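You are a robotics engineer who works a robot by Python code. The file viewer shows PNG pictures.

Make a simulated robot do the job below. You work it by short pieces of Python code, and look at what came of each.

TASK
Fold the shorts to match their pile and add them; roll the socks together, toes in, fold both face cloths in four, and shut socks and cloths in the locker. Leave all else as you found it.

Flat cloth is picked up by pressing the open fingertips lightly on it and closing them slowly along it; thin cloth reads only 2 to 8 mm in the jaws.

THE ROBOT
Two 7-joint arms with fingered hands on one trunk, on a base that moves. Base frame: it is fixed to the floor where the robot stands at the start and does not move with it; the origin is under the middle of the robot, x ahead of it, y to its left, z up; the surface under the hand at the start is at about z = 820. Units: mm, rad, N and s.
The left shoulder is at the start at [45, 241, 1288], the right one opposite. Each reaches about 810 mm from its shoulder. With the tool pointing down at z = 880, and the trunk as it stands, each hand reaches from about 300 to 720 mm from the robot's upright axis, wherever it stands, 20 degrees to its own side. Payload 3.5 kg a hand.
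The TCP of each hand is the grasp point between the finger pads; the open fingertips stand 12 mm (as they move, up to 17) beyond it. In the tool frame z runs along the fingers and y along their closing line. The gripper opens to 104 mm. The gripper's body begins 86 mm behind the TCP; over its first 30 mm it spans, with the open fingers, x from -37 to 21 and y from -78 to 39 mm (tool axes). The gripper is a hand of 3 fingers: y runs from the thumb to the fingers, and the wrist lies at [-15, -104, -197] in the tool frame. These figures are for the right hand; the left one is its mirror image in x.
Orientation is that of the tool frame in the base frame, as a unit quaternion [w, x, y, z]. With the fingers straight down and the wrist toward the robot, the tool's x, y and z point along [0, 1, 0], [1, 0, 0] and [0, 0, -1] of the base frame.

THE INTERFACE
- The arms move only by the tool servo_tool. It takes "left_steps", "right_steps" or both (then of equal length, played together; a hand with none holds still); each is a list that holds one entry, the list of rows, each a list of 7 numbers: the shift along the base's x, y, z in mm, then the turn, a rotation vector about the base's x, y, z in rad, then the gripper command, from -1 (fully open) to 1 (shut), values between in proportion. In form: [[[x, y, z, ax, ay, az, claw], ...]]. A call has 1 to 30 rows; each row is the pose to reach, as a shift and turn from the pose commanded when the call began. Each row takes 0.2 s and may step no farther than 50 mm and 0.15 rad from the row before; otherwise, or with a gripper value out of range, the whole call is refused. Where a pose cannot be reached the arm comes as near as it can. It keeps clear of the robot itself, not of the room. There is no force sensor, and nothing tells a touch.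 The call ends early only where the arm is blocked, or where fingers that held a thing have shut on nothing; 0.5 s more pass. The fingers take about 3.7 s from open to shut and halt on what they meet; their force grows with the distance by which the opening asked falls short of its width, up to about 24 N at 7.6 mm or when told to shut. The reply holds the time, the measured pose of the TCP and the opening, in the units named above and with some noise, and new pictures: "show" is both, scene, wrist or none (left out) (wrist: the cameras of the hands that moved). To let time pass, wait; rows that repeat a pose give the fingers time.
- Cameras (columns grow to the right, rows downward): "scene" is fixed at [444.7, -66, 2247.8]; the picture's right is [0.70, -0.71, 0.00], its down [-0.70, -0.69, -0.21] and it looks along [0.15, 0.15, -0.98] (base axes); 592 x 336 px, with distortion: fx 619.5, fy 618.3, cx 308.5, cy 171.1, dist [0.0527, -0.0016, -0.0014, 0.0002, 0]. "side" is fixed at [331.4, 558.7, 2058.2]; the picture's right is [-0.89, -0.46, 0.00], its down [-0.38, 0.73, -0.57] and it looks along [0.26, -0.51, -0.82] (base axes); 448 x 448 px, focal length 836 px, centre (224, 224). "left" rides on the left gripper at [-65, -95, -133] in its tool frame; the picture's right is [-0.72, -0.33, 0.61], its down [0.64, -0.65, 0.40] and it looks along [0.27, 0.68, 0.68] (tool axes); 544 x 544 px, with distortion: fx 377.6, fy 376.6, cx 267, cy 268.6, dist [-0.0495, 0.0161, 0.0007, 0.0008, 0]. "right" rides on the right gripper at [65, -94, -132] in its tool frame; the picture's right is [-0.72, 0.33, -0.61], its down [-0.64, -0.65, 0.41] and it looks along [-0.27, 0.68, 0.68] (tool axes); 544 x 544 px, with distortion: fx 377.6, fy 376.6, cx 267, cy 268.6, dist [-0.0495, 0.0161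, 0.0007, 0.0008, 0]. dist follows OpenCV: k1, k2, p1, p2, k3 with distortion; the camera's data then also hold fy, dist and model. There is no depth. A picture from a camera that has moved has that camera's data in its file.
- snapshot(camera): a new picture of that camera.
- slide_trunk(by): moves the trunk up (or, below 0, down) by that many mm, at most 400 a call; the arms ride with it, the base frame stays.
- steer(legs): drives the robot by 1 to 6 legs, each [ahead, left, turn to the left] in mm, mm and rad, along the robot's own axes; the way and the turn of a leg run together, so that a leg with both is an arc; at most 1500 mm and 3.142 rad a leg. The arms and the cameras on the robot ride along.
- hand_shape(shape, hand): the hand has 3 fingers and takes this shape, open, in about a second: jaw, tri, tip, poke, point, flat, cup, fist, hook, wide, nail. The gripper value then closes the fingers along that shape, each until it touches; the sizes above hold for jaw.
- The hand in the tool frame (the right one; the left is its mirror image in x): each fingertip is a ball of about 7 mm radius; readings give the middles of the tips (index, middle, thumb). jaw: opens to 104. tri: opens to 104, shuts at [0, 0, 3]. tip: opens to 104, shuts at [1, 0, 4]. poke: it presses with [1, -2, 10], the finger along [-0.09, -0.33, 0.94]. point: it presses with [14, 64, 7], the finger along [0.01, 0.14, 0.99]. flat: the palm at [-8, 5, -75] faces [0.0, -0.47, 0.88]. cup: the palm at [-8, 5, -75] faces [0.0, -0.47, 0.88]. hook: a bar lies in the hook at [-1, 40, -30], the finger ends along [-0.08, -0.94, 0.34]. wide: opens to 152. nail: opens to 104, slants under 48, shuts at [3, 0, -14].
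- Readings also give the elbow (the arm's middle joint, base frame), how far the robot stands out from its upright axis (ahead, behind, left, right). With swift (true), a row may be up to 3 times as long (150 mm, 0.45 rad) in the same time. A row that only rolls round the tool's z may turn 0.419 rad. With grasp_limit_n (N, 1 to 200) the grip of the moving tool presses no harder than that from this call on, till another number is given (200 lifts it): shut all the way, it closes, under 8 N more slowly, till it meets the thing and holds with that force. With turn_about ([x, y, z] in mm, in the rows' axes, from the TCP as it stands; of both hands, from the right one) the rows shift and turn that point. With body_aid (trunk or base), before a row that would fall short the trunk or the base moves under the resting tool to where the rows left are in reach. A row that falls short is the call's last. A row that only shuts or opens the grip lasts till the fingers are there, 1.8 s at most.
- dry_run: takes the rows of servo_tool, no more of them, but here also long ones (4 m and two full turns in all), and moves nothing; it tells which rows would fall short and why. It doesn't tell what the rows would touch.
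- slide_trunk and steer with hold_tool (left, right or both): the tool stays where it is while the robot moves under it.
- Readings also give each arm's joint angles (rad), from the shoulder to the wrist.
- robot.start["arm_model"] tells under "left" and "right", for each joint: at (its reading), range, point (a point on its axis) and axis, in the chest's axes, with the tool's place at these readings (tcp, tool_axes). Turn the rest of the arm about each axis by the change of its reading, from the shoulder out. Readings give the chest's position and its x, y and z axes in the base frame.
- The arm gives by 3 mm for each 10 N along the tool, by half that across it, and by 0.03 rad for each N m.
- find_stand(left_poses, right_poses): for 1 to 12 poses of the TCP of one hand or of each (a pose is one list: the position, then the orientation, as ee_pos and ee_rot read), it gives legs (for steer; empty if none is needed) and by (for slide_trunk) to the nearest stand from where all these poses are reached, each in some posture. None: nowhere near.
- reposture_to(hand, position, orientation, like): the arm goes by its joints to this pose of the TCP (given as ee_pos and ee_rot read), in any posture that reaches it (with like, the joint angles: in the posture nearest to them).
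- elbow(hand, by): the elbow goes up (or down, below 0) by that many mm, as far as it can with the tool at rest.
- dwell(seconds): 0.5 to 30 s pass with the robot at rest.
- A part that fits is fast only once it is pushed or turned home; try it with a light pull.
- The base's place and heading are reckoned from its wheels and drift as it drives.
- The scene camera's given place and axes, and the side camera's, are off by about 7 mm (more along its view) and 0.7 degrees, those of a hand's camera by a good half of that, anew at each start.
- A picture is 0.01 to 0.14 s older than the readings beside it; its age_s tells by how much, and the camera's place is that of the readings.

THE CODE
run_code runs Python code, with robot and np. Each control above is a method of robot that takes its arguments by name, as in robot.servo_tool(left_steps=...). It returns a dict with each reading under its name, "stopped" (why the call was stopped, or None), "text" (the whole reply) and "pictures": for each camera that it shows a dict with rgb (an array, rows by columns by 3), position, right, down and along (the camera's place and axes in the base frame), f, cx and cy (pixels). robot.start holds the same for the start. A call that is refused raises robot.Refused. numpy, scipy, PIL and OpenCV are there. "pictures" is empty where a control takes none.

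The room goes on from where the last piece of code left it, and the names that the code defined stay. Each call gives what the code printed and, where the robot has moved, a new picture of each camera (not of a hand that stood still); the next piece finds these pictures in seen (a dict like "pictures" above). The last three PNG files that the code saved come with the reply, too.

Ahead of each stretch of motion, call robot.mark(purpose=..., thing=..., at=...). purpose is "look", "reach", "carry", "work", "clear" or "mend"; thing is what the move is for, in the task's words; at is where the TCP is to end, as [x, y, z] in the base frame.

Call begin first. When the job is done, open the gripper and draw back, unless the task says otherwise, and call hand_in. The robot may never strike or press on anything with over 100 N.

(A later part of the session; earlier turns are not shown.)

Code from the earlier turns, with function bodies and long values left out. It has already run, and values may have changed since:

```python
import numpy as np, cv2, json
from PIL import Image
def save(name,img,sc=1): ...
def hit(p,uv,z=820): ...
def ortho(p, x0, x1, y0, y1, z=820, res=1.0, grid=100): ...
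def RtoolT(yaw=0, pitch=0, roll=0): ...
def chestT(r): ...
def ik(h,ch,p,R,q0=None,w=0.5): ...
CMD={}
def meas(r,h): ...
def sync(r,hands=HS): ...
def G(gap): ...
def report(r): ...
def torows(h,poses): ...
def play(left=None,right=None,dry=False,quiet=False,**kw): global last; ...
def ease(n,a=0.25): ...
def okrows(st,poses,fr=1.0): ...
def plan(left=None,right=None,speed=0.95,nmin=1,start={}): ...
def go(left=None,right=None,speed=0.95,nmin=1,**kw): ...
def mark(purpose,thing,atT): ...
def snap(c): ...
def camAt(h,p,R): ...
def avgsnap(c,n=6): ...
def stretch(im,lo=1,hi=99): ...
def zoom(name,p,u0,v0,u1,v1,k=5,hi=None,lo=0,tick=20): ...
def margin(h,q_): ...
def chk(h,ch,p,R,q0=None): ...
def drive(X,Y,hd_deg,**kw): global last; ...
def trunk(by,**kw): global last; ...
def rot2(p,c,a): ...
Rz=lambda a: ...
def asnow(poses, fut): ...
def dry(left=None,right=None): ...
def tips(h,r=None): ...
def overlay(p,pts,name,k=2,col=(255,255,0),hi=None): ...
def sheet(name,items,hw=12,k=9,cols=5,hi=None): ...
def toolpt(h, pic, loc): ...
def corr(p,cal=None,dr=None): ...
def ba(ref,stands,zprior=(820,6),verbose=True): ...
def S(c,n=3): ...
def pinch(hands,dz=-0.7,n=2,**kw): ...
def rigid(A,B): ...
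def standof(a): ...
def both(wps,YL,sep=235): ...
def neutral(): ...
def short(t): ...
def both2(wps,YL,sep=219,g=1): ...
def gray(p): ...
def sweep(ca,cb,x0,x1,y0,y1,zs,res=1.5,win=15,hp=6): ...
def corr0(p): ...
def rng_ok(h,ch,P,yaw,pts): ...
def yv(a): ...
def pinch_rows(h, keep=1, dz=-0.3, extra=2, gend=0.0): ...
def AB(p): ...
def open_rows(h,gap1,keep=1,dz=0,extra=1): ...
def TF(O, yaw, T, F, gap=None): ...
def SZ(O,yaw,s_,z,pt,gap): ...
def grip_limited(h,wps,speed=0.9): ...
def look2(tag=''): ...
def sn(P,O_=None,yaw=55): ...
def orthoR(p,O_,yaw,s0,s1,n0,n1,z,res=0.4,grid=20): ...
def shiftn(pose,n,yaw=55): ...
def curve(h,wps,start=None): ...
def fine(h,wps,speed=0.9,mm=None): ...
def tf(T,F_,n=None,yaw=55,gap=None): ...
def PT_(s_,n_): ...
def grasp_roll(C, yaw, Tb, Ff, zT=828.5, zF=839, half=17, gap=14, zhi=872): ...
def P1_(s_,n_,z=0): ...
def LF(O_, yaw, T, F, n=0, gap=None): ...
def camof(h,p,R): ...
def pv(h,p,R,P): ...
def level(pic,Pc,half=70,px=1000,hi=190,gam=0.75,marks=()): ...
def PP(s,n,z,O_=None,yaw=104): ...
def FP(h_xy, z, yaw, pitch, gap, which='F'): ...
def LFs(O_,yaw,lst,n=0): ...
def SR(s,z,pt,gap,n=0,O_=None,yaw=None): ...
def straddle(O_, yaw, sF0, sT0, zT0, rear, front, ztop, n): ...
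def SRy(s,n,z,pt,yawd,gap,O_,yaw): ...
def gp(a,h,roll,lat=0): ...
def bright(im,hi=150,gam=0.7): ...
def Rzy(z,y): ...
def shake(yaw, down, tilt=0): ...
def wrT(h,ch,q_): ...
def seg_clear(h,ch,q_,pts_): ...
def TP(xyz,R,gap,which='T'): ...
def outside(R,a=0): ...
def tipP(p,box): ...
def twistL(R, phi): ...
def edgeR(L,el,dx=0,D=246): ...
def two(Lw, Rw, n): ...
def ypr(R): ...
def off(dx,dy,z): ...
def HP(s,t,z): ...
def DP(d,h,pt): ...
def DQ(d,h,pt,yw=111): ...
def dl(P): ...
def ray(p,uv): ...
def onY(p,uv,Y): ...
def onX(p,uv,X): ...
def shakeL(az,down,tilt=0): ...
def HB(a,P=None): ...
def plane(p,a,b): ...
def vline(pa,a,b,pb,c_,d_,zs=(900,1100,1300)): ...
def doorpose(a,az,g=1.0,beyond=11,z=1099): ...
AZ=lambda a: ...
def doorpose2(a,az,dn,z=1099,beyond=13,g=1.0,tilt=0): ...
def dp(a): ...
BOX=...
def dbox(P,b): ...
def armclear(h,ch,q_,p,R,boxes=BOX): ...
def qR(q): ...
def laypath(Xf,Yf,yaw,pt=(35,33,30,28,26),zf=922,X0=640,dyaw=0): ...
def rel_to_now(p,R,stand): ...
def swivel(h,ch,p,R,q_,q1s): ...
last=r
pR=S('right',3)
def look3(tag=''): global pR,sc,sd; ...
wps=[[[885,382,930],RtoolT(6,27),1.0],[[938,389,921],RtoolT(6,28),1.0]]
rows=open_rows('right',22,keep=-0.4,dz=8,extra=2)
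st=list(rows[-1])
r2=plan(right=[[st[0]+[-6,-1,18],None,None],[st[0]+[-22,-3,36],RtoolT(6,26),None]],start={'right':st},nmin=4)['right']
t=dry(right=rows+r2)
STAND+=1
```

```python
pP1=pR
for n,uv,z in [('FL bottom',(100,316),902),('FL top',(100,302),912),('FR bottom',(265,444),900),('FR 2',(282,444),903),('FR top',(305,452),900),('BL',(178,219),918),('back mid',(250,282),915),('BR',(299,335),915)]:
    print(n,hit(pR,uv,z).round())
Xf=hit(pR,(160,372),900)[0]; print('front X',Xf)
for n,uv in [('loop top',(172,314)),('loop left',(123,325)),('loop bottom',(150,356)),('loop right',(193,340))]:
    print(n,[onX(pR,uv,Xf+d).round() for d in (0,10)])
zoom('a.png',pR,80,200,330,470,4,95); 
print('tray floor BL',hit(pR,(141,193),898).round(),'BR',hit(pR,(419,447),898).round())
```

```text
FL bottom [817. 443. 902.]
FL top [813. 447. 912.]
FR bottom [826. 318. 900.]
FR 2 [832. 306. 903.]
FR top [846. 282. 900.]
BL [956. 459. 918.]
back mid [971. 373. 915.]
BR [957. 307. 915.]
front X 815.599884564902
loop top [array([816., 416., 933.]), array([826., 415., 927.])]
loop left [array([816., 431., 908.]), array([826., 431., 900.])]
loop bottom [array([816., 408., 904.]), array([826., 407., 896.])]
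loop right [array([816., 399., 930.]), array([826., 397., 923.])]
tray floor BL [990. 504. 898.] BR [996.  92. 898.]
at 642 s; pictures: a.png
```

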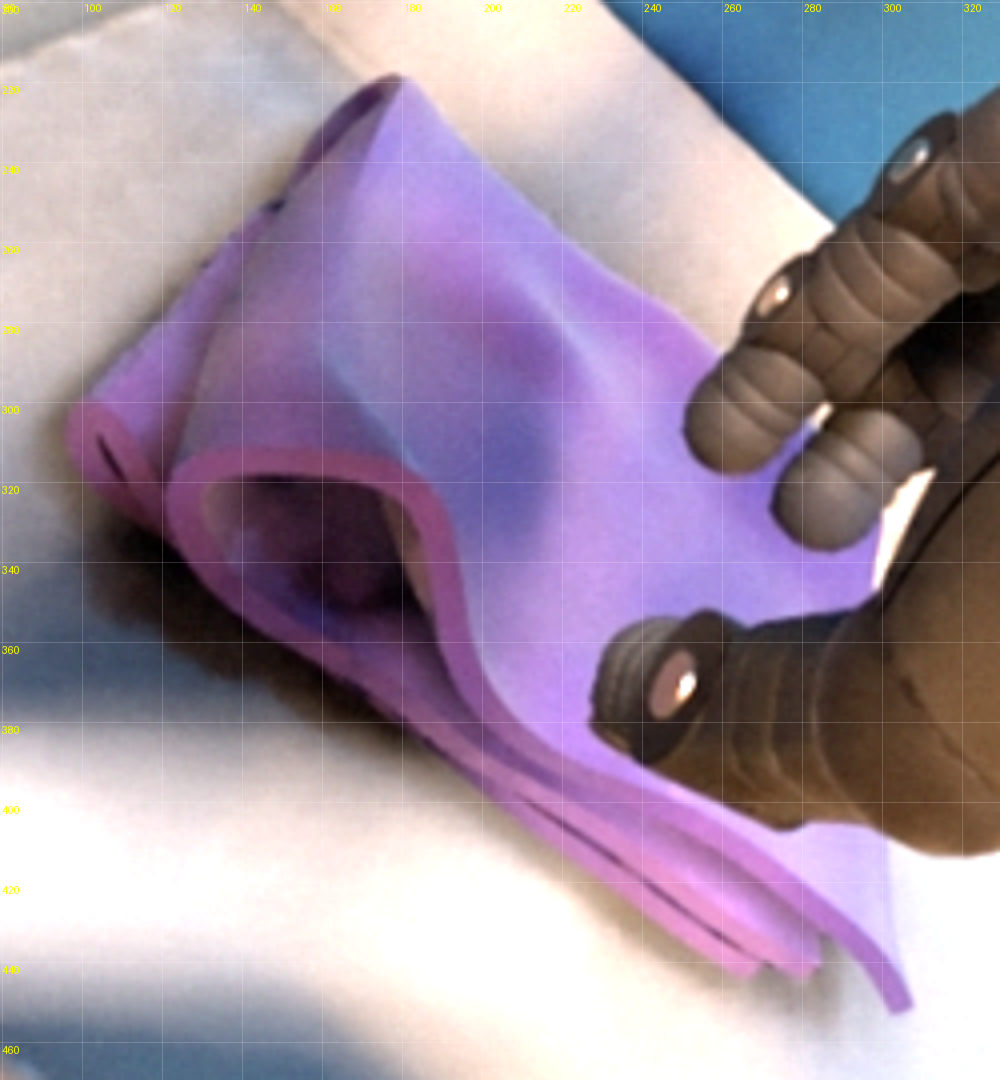

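```python
GS=(245,-360,0)
pG=np.array([245+470,-360-200,1010.]); RG=RtoolT(62,0)
pp,RR=rel_to_now(pG,RG,GS); print(pp.round(),ypr(RR))
gg=G(40)
pl_=plan(right=[[[745,372,1000],RtoolT(10,24),None],[[655,310,1015],RtoolT(40,14),gg],[pp,RR,gg]],nmin=10)
t=dry(**pl_); print(len(pl_['right']),t); assert 'short' not in t
# clearance of camera and finger tips on the way
for p,R,g in pl_['right']:
    pts_=np.array([p+R@v for v in ([65,-94,-132],[0,45,5],[0,55,-45],[-15,-104,-197])]); print(p.round(),[round(dbox(pts_,BOX[k])) for k in('Rwall','door','rim')])
```

```text
[ 600.  135. 1010.] [85.43397382 -0.          0.        ]
14 every row is in reach
[780. 379. 977.] [280, 75, 108]
[758. 375. 994.] [280, 82, 97]
[ 734.  369. 1003.] [273, 98, 84]
[ 707.  356. 1008.] [254, 128, 73]
[ 684.  341. 1012.] [235, 143, 70]
[ 665.  323. 1015.] [213, 152, 70]
[ 650.  303. 1015.] [190, 167, 72]
[ 638.  281. 1015.] [171, 184, 77]
[ 626.  255. 1015.] [152, 204, 85]
[ 615.  226. 1014.] [136, 228, 94]
[ 607.  195. 1013.] [122, 256, 103]
[ 603.  168. 1012.] [114, 280, 109]
[ 601.  148. 1011.] [109, 298, 113]
[ 600.  135. 1010.] [108, 311, 115]
at 642 s; pictures: scene, side
```

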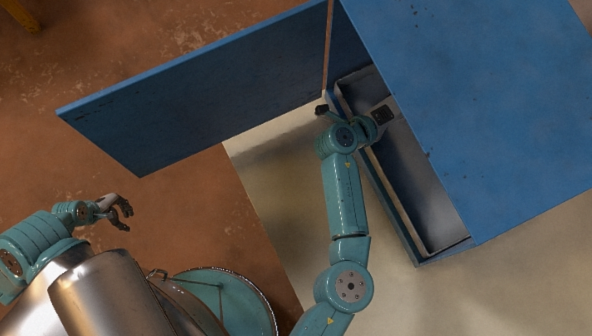

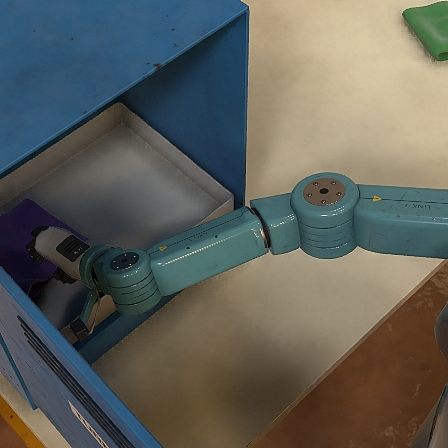

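```python
mark('reach','green face cloth',[820,-548,840])
play(**pl_)
sdP=S('side',4); zoom('c.png',sdP,0,120,240,360,4.5,110)
drive(*GS); STAND+=1
pR=S('right',3); sd=S('side',3)
Image.fromarray(bright(pR['rgb'],200)).resize((1088,1088),Image.BICUBIC).save('a.png')
```

```text
L [ 76.7 523.4 500.8] ypr [ 69.7 -29.  -20.6] err [-0.4  0.1 -0.1] gap 33.1 q [-0.45  0.3   0.2   1.21  0.99 -0.5   0.21] elb [-102.  414.  933.]
R [ 599.7  134.8 1009.9] ypr [85.3 -0.   0.1] err [-0.2  0.2 -0.1] gap 40.2 q [ 1.49  1.07 -1.22  1.98  1.66 -1.12 -0.21] elb [ 504. -226. 1158.]
t 645.3 base [ 88.642 131.084   0.409] chest [ 138.5  152.  1189. ]
leg [  53.745 -516.194   -0.409]
L [386.6  15.1 500.6] ypr [ 46.5 -29.1 -20.5] err [0. 0. 0.] gap 33.1 q [-0.45  0.3   0.2   1.21  0.99 -0.5   0.21] elb [179. -16. 933.]
R [ 714.  -547.9 1010.1] ypr [62.1 -0.   0. ] err [0. 0. 0.] gap 40.2 q [ 1.49  1.07 -1.22  1.98  1.66 -1.12 -0.21] elb [ 484. -842. 1158.]
t 648.4 base [ 248.378 -353.559   -0.002] chest [ 296.9 -350.3 1189. ]
at 648 s; pictures: scene, right, left, side, c.png, a.png
```

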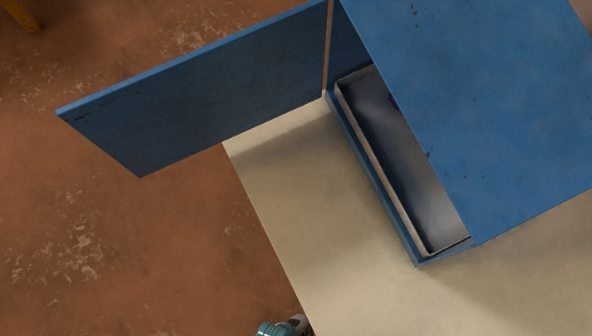

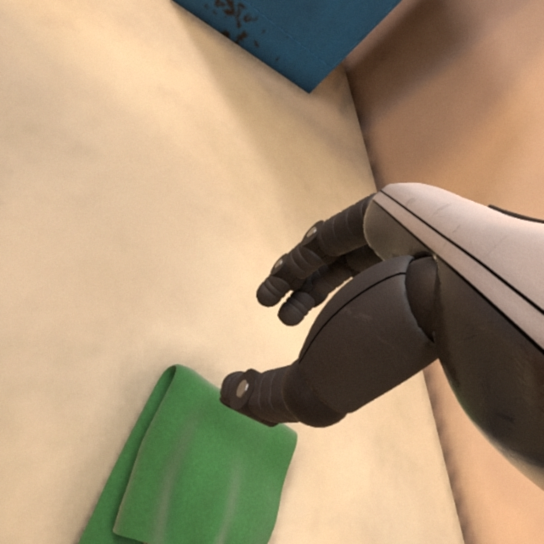

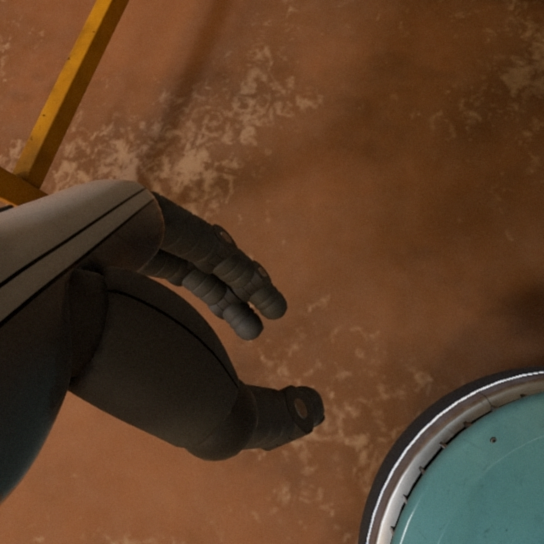

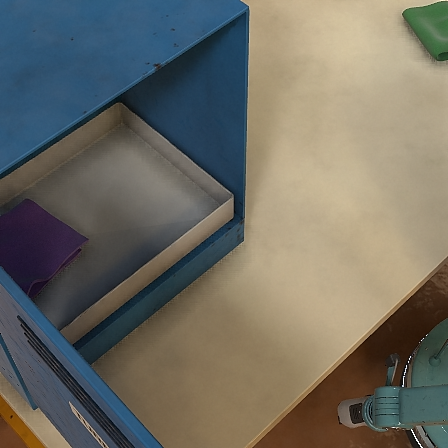

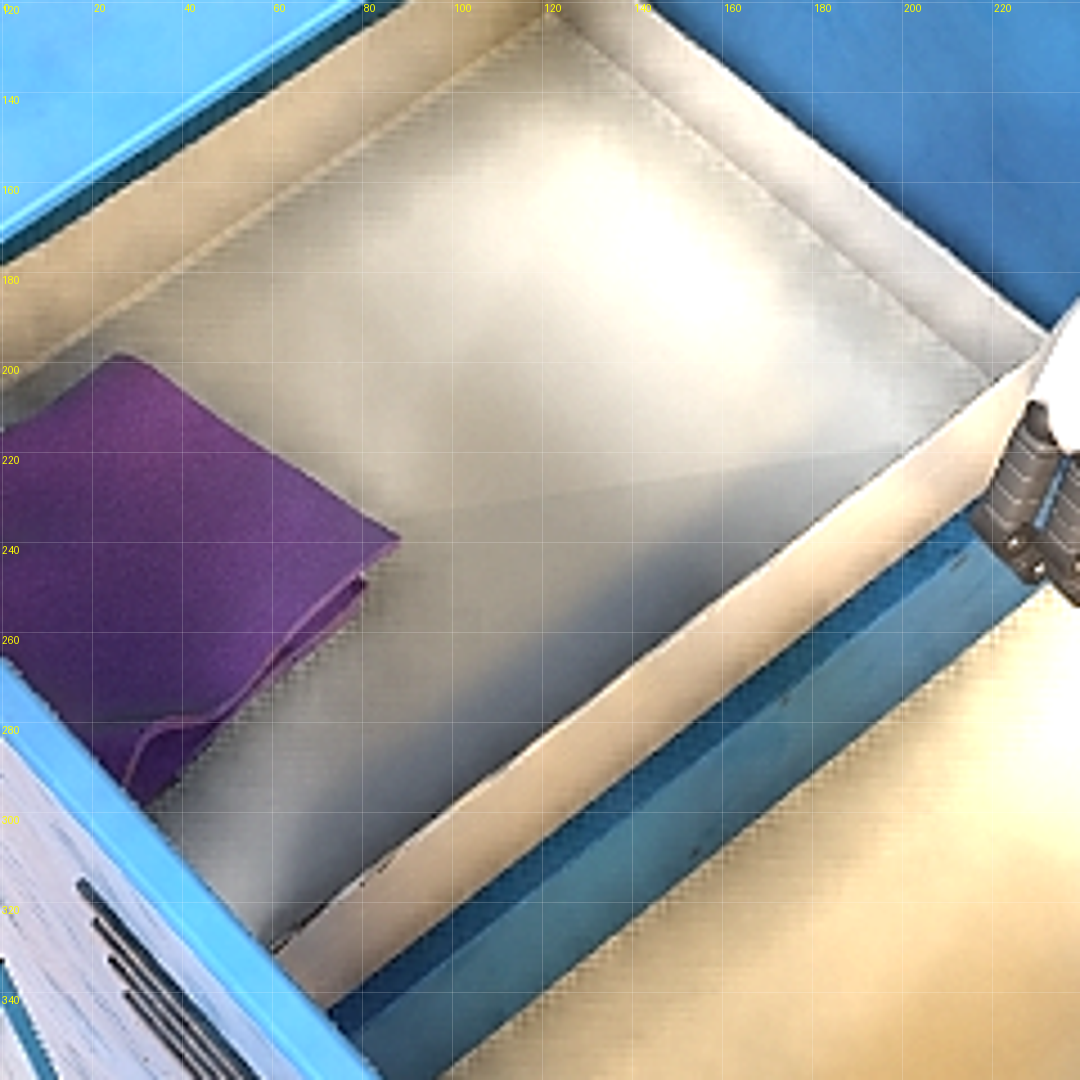

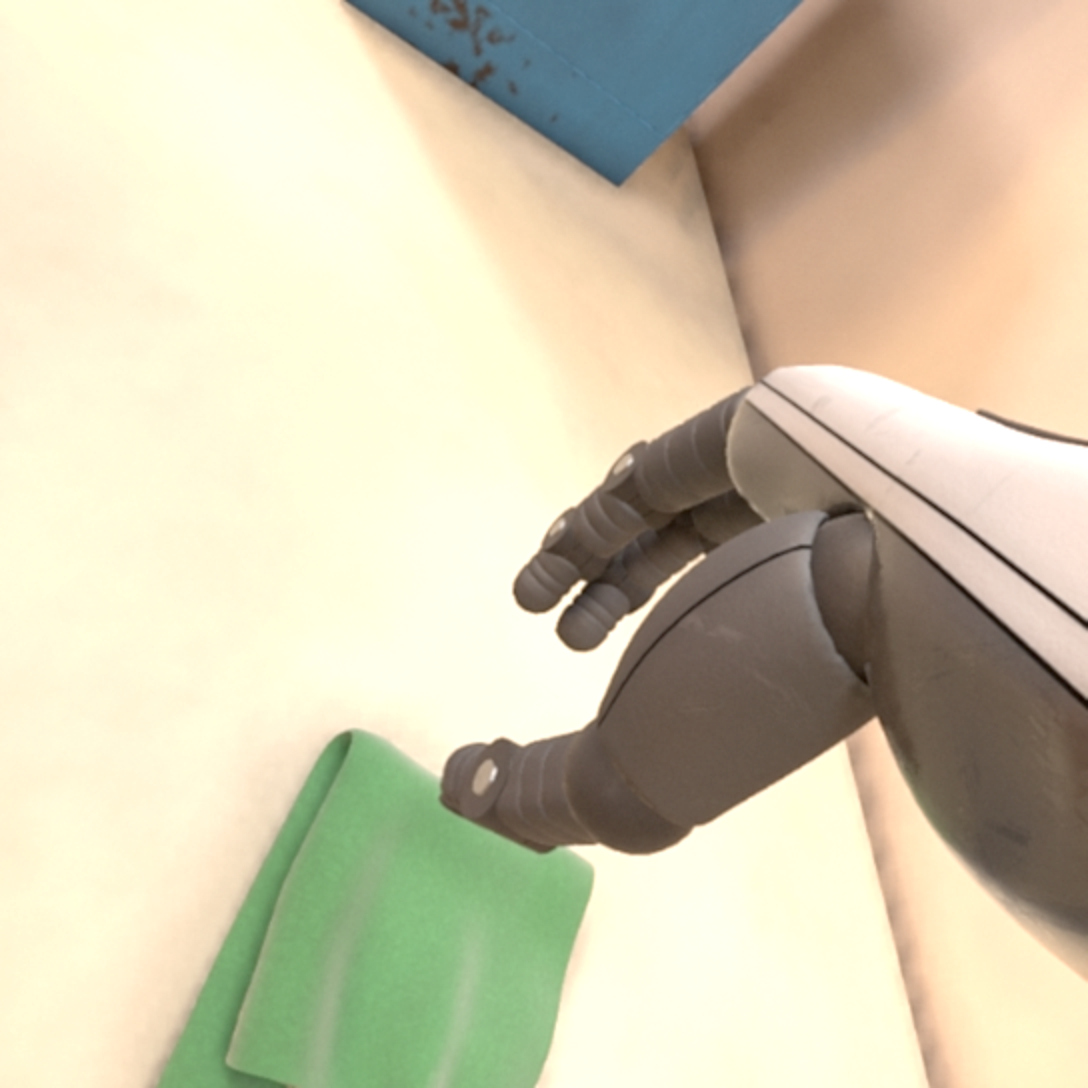

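```python
pG1=pR
o=ortho(pR,640,940,-740,-470,838,0.3,20); 
try: o.save('a.png')
except Exception: save('a.png',o)
for n,uv,z in [('fold L',(176,366),840),('fold R',(296,433),840),('top corner',(113,531),843),('bottom edge',(80,543),828),('bottom edge2',(160,378),828)]: print(n,hit(pR,uv,z).round())
zoom('b.png',sd,390,0,448,70,14,200)
```

```text
fold L [ 753. -515.  840.]
fold R [ 886. -567.  840.]
top corner [ 713. -632.  843.]
bottom edge [ 697. -638.  828.]
bottom edge2 [ 744. -524.  828.]
at 648 s; pictures: a.png, b.png
```

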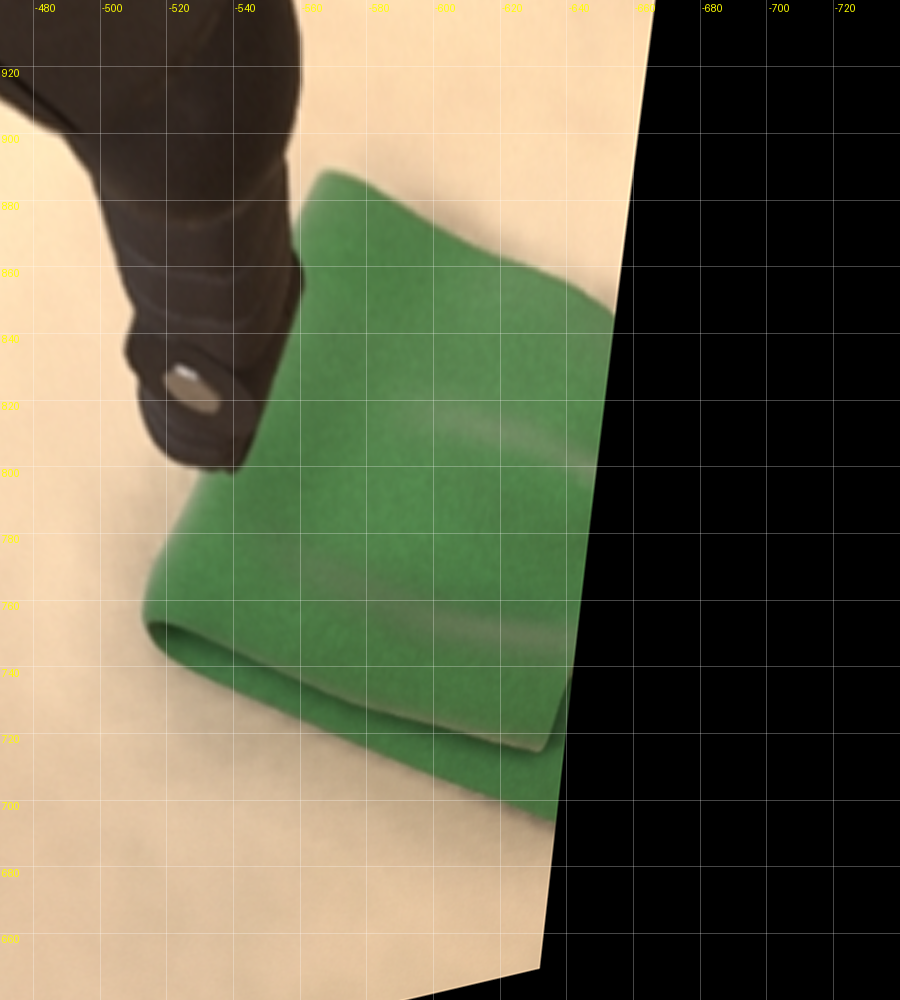

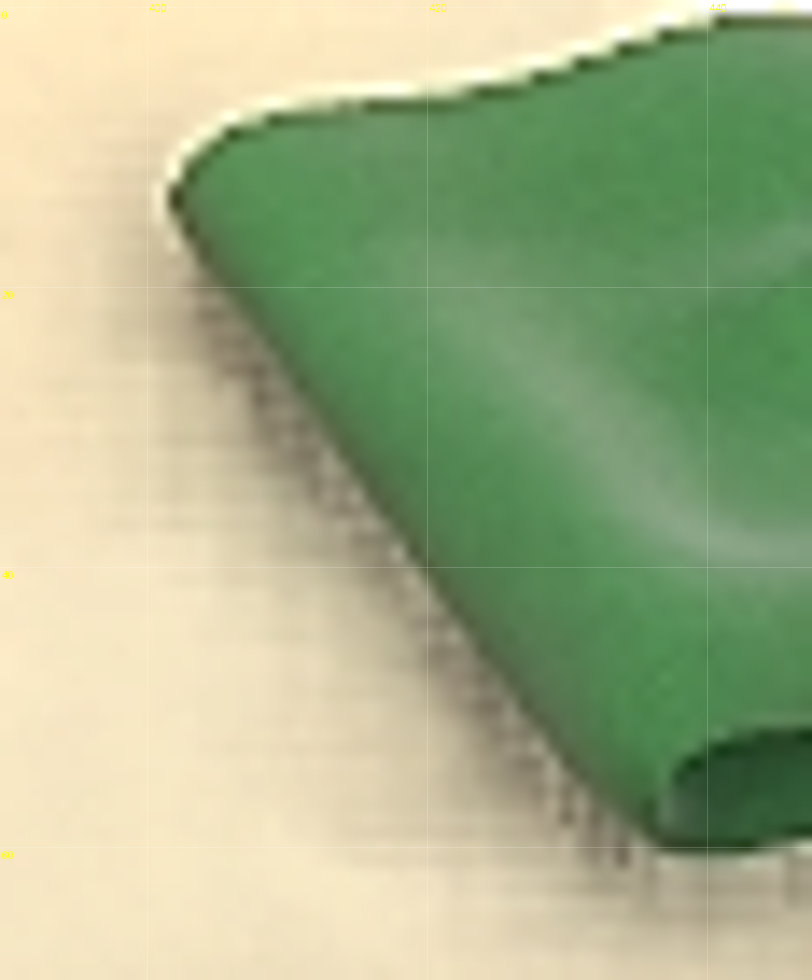

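```python
dG=np.array([np.cos(np.radians(69)),np.sin(np.radians(69)),0]); NG=np.array([819,-540,0.])
TG=NG-26*dG
pre=TP(TG+[0,0,875],RtoolT(69,-9),38,'T')
pl_=plan(right=[[pre[0]+[-25,0,45],RtoolT(68,-7),G(38)],list(pre)],nmin=7)
t=dry(**pl_); assert 'short' not in t,t
play(**pl_)
print(tips('right').round(1))
pR=S('right',3); sd=S('side',3)
Image.fromarray(bright(pR['rgb'],200)).resize((1088,1088),Image.BICUBIC).save('a.png')
save('b.png',ortho(pR,720,920,-640,-470,840,0.25,20))
```

```text
L [386.6  14.1 500.7] ypr [ 46.5 -29.1 -20.5] err [ 0.  -0.9  0.1] gap 33.1 q [-0.45  0.3   0.2   1.2   0.99 -0.5   0.21] elb [181. -16. 933.]
R [ 819.1 -540.1  872.6] ypr [68.8 -8.8  0. ] err [-0.2 -1.  -0.8] gap 37.4 q [ 1.38  0.64 -1.34  1.27  1.61 -1.11 -0.67] elb [ 564. -750. 1108.]
t 650.3 base [ 248.51  -353.937   -0.002] chest [ 296.8 -351.5 1189.7]
[[ 822.  -514.6  863.1]
 [ 837.8 -520.7  865.2]
 [ 808.6 -565.6  874.1]]
at 650 s; pictures: scene, right, side, a.png, b.png
```

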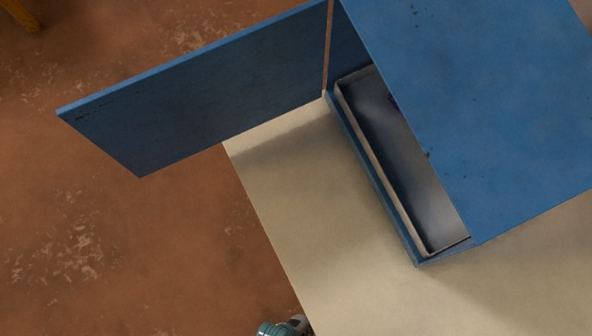

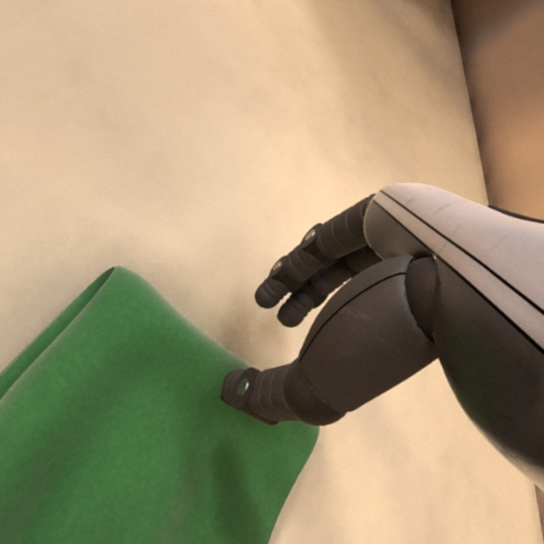

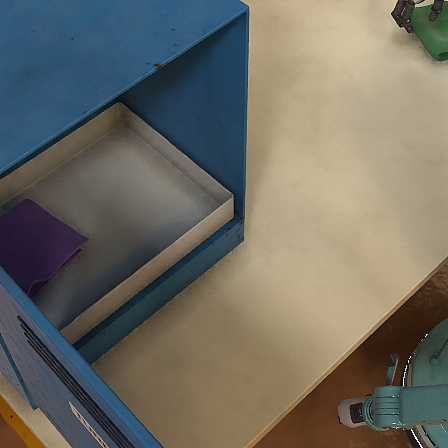

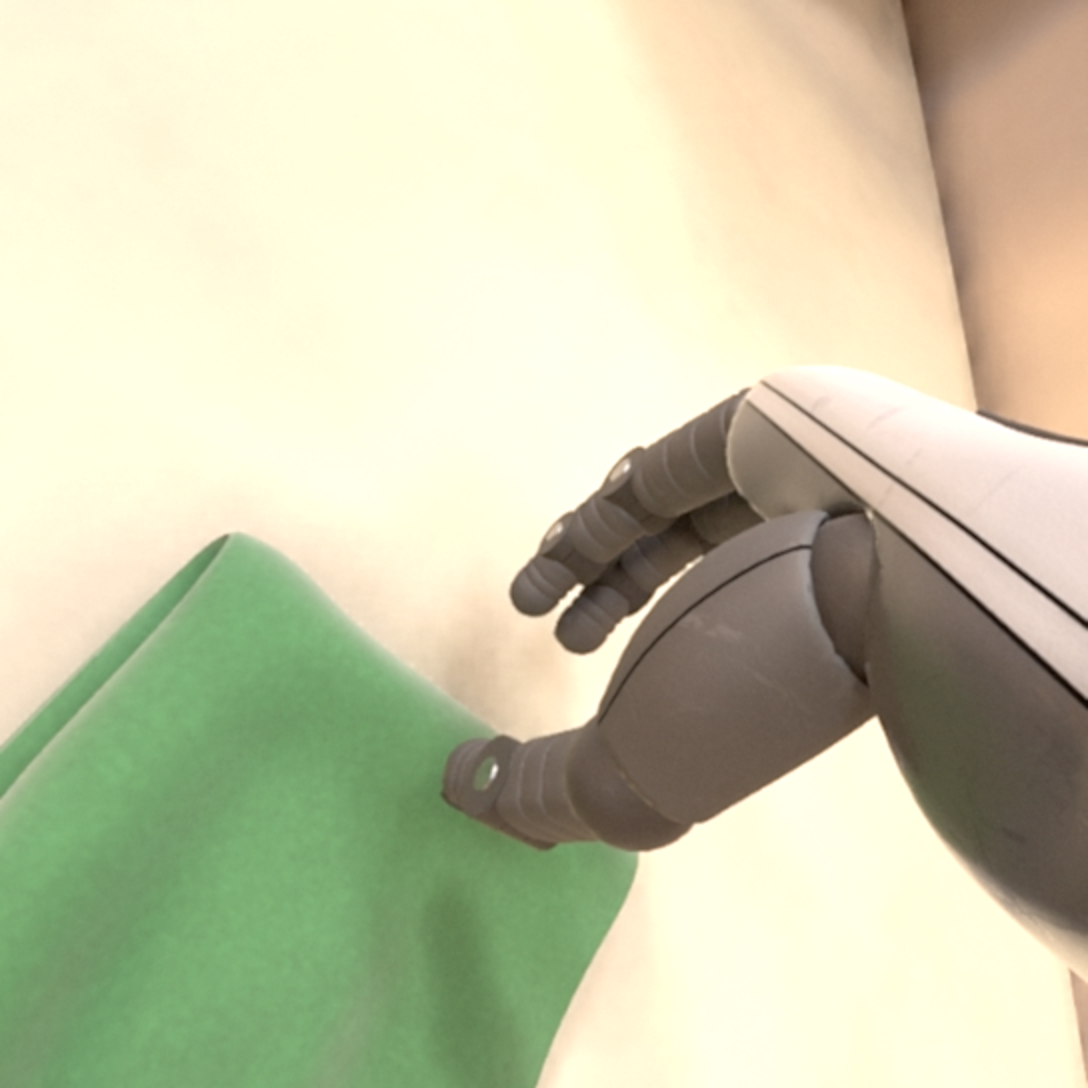

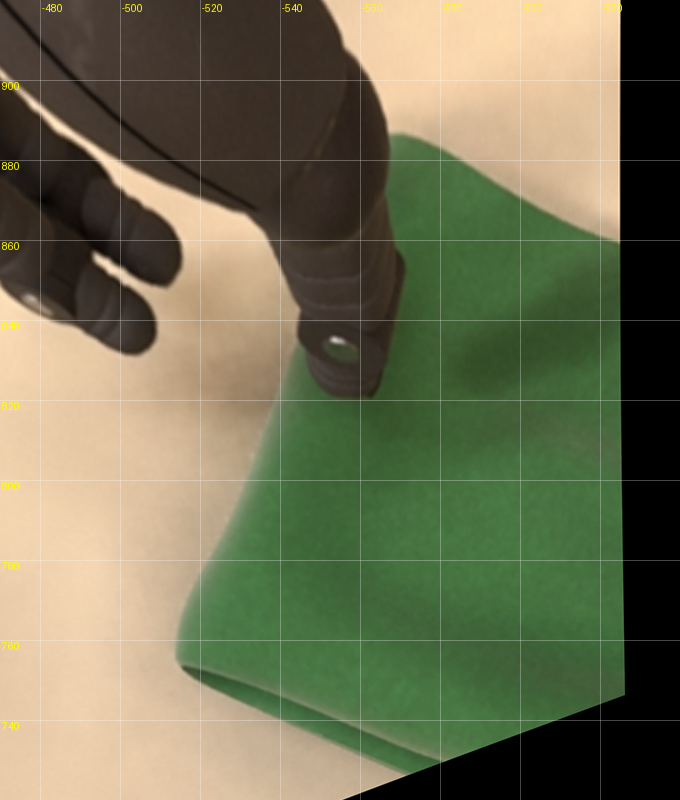

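```python
def gpose(gap,zt=837.5,zf=828.8):
    pt=-np.degrees(np.arcsin((zt-zf-2.5)/(gap+15)))
    return TP(TG+[0,0,zt],RtoolT(69,pt),gap,'T')
rows=fine('right',[list(gpose(38))],mm=10)
play(right=rows); print(tips('right').round(1))
rows=[gpose(g_) for g_ in (33,28,23,18,13,8)]
e_=gpose(5); rows+=[(e_[0],e_[1],G(3)),(e_[0],e_[1],1.0),(e_[0],e_[1],1.0)]
assert okrows(CMD['right'],rows,0.98)
play(right=rows); print(tips('right').round(1))
pR=S('right',3); sd=S('side',3)
Image.fromarray(bright(pR['rgb'],200)).resize((1088,1088),Image.BICUBIC).save('a.png'); zoom('b.png',sd,380,0,448,70,14,200)
```

```text
L [386.5  14.4 500.8] ypr [ 46.5 -29.  -20.5] err [-0.1 -0.7  0.2] gap 33.1 q [-0.45  0.3   0.2   1.2   0.99 -0.5   0.21] elb [181. -16. 933.]
R [ 819.6 -540.1  838.7] ypr [68.7 -6.9 -0.1] err [ 0.3 -0.9  1.8] gap 37.8 q [ 1.3   0.63 -1.33  1.22  1.61 -1.04 -0.74] elb [ 558. -746. 1089.]
t 651.4 base [ 248.51  -353.937   -0.002] chest [ 296.5 -351.2 1189.8]
[[ 822.7 -514.3  830. ]
 [ 838.4 -520.5  832.1]
 [ 809.  -565.5  839.3]]
L [386.6  14.3 500.7] ypr [ 46.5 -29.  -20.5] err [ 0.  -0.7  0.1] gap 33.1 q [-0.45  0.3   0.2   1.2   0.99 -0.5   0.21] elb [181. -16. 933.]
R [ 813.5 -554.8  838.1] ypr [ 68.9 -17.9  -0.2] err [ 0.  -0.4  1.3] gap 2.3 q [ 1.37  0.57 -1.41  1.19  1.51 -1.17 -0.65] elb [ 572. -731. 1101.]
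t 654.1 base [ 248.51  -353.937   -0.002] chest [ 296.6 -351.3 1189.7]
[[ 809.  -548.3  832.3]
 [ 825.6 -552.9  832.2]
 [ 812.  -564.7  837.5]]
at 654 s; pictures: scene, right, side, a.png, b.png
```

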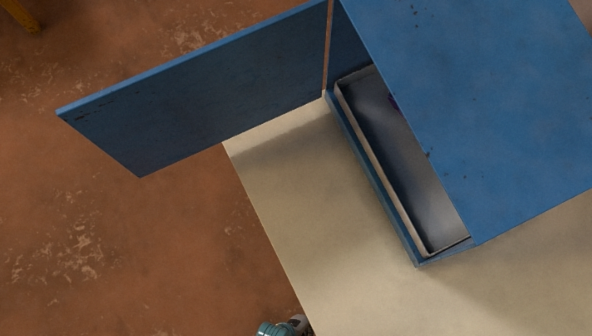

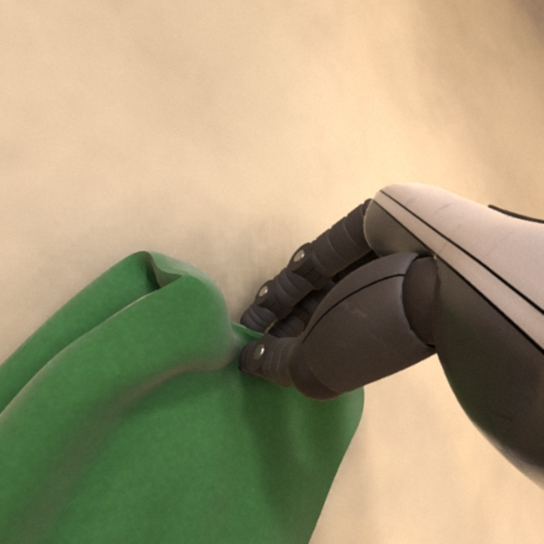

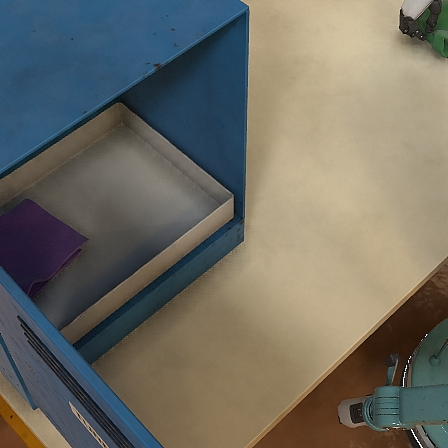

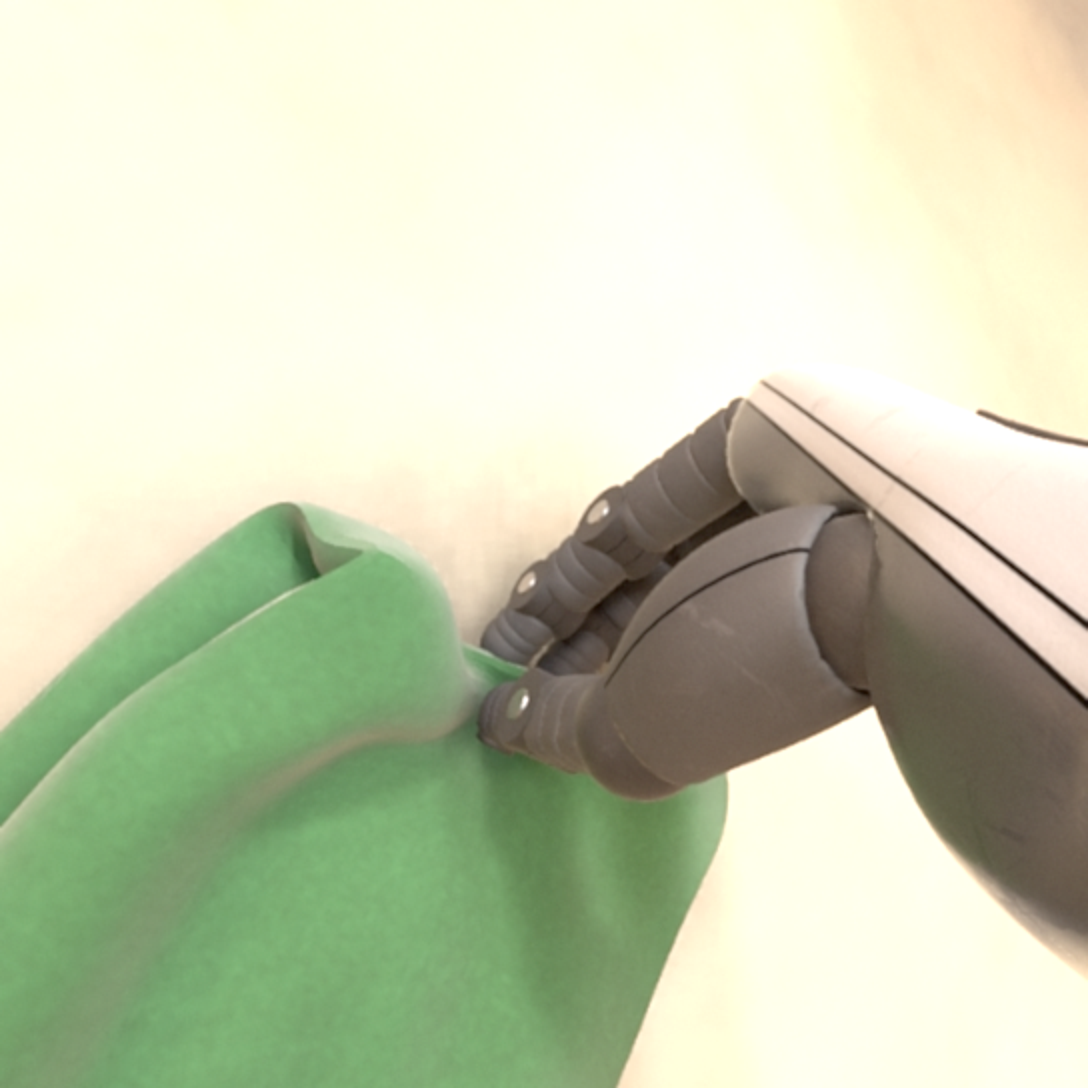

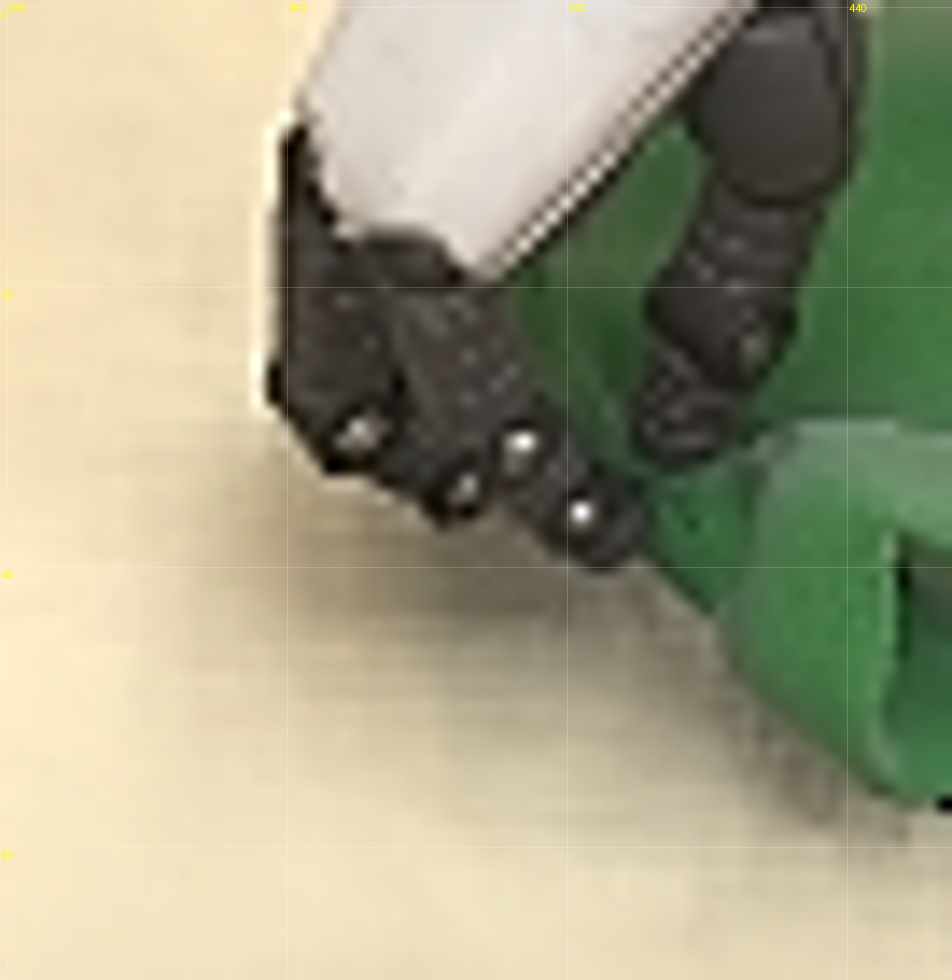

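```python
mark('carry','green face cloth',[890,205,922])
p0,R0,_=CMD['right']
rows=fine('right',[[p0+[0,0,25],RtoolT(69,-10),1.0],[p0+[0,0,70]-12*dG,RtoolT(69,5),1.0]],mm=12)
play(right=rows); print(tips('right').round(1))
pR=S('right',3); sd=S('side',3)
Image.fromarray(bright(pR['rgb'],200)).resize((1088,1088),Image.BICUBIC).save('a.png'); zoom('b.png',sd,380,0,448,70,14,200)
```

```text
L [386.7  14.4 500.7] ypr [ 46.5 -29.  -20.5] err [ 0.1 -0.7  0.1] gap 33.1 q [-0.45  0.3   0.2   1.2   0.99 -0.5   0.21] elb [180. -17. 933.]
R [ 809.9 -566.6  907.1] ypr [68.8  5.1  0.1] err [ 0.7 -1.   0.3] gap 0.4 q [ 1.28  0.84 -1.19  1.4   1.8  -1.02 -0.84] elb [ 523. -798. 1103.]
t 656.0 base [ 248.51  -353.937   -0.002] chest [ 297.1 -351.3 1189.4]
[[ 804.8 -558.2  904.4]
 [ 822.4 -561.4  903.3]
 [ 808.  -574.9  903.8]]
at 656 s; pictures: scene, right, side, a.png, b.png
```

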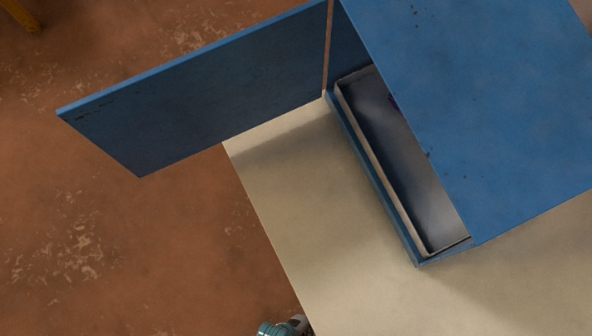

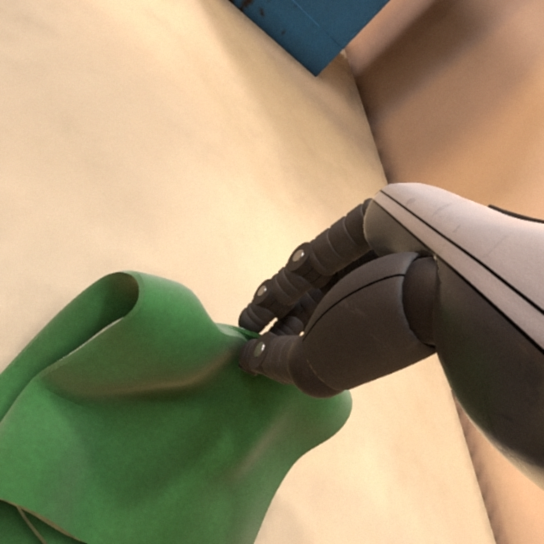

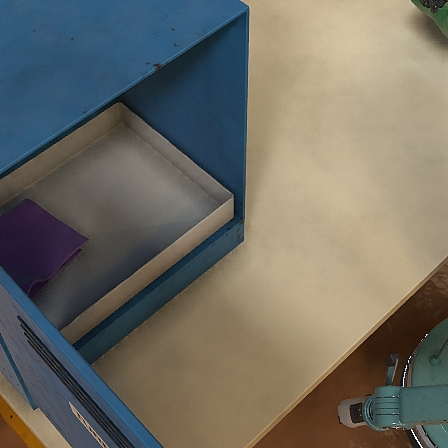

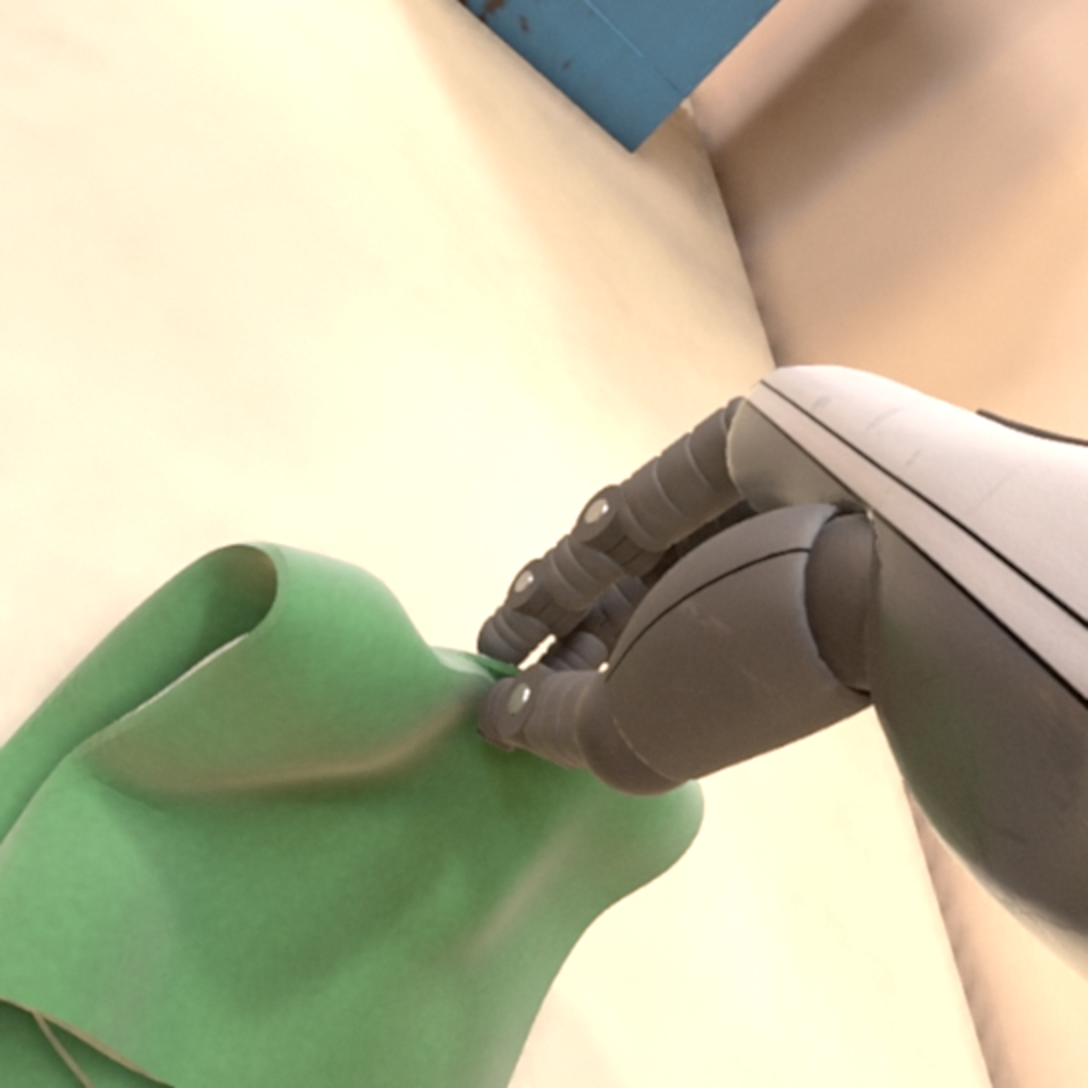

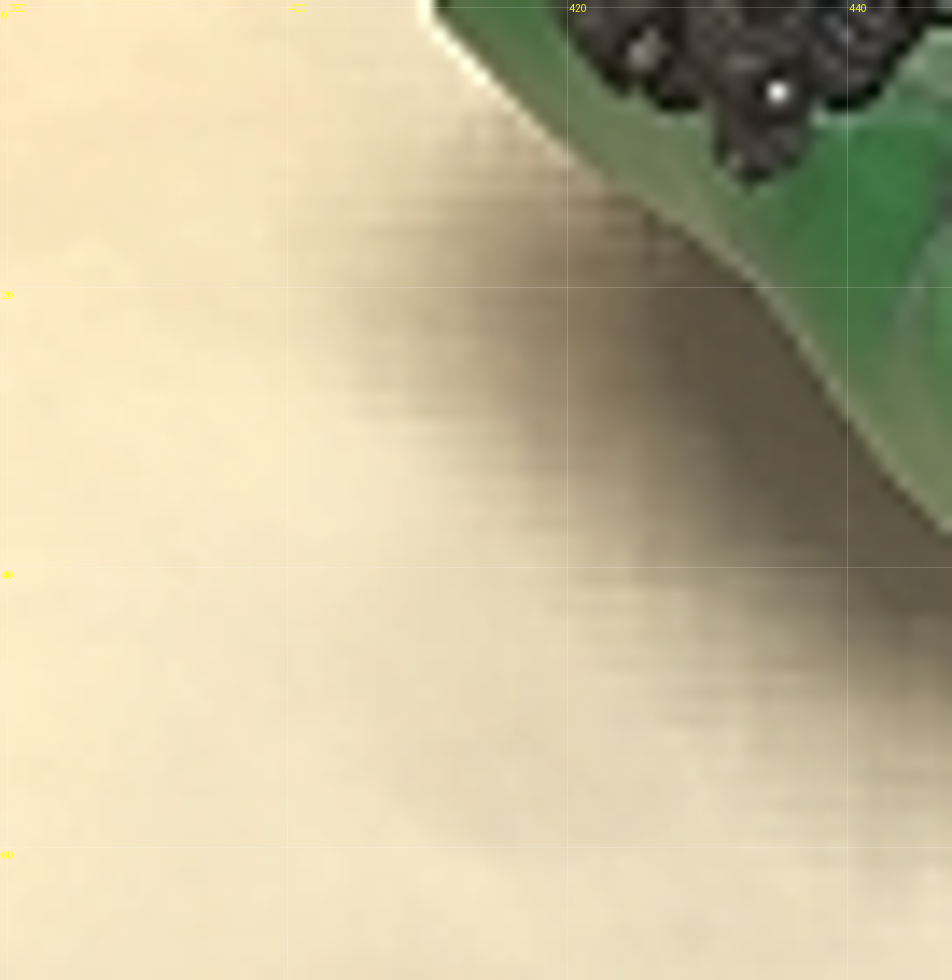

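```python
p0,R0,_=CMD['right']
rows=fine('right',[[p0+[-8,-12,50],RtoolT(66,12),1.0],[[795,-570,1015],RtoolT(55,20),1.0]],mm=20)
play(right=rows)
pR=S('right',3); sd=S('side',3)
Image.fromarray(bright(pR['rgb'],200)).resize((1088,1088),Image.BICUBIC).save('a.png')
LS=(222,138,23); ch=chestT(last)
for X,Y,yaw in [(745,205,-3),(760,205,0),(780,205,0),(760,205,8)]:
    pp,RR=rel_to_now([X,Y,1015],RtoolT(yaw,31),LS)
    q_,e=ik('right',ch,pp,RR,[1.7,0.3,-1.6,2.0,0.5,-1.8,1.8])
    o=swivel('right',ch,pp,RR,q_,np.arange(1.7,0.45,-0.15))
    print(X,yaw,pp.round(),[float(round(v[0][5],2)) for v in o],[int(v[2][2]) for v in o],[float(round(v[0][1],2)) for v in o])
```

```text
L [386.8  14.3 500.7] ypr [ 46.5 -29.  -20.5] err [ 0.3 -0.8  0.1] gap 33.1 q [-0.45  0.3   0.2   1.2   0.99 -0.5   0.21] elb [181. -16. 933.]
R [ 795.3 -571.3 1015.2] ypr [55.  19.9 -0. ] err [ 0.3 -1.3  0.2] gap 0.0 q [ 1.29  1.1  -1.09  1.76  1.83 -0.79 -0.52] elb [ 469. -849. 1133.]
t 658.3 base [ 248.51  -353.937   -0.002] chest [ 297.1 -351.3 1189.7]
745 -3 [ 756. -498. 1015.] [-2.08, -2.13, -2.16, -2.16, -2.15, -2.1, -2.02, -1.89, -1.71] [1178, 1140, 1103, 1067, 1031, 996, 962, 933, 916] [0.47, 0.48, 0.48, 0.46, 0.41, 0.34, 0.24, 0.1, -0.09]
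760 0 [ 770. -504. 1015.] [-1.98, -2.02, -2.05, -2.06, -2.05, -2.01, -1.94, -1.82, -1.64] [1178, 1141, 1106, 1070, 1035, 999, 965, 934, 915] [0.52, 0.54, 0.54, 0.51, 0.47, 0.39, 0.28, 0.13, -0.09]
780 0 [ 788. -511. 1015.] [-1.91, -1.95, -1.98, -1.99, -1.98, -1.94, -1.87, -1.75, -1.55] [1178, 1142, 1107, 1072, 1037, 1001, 966, 935, 918] [0.55, 0.57, 0.56, 0.53, 0.48, 0.4, 0.29, 0.11, -0.14]
760 8 [ 770. -504. 1015.] [-1.84, -1.87, -1.89, -1.9, -1.9, -1.88, -1.84, -1.76, -1.62] [1178, 1144, 1110, 1076, 1042, 1007, 972, 938, 913] [0.62, 0.64, 0.63, 0.61, 0.57, 0.5, 0.39, 0.24, 0.02]
at 662 s; pictures: scene, right, side, a.png
```

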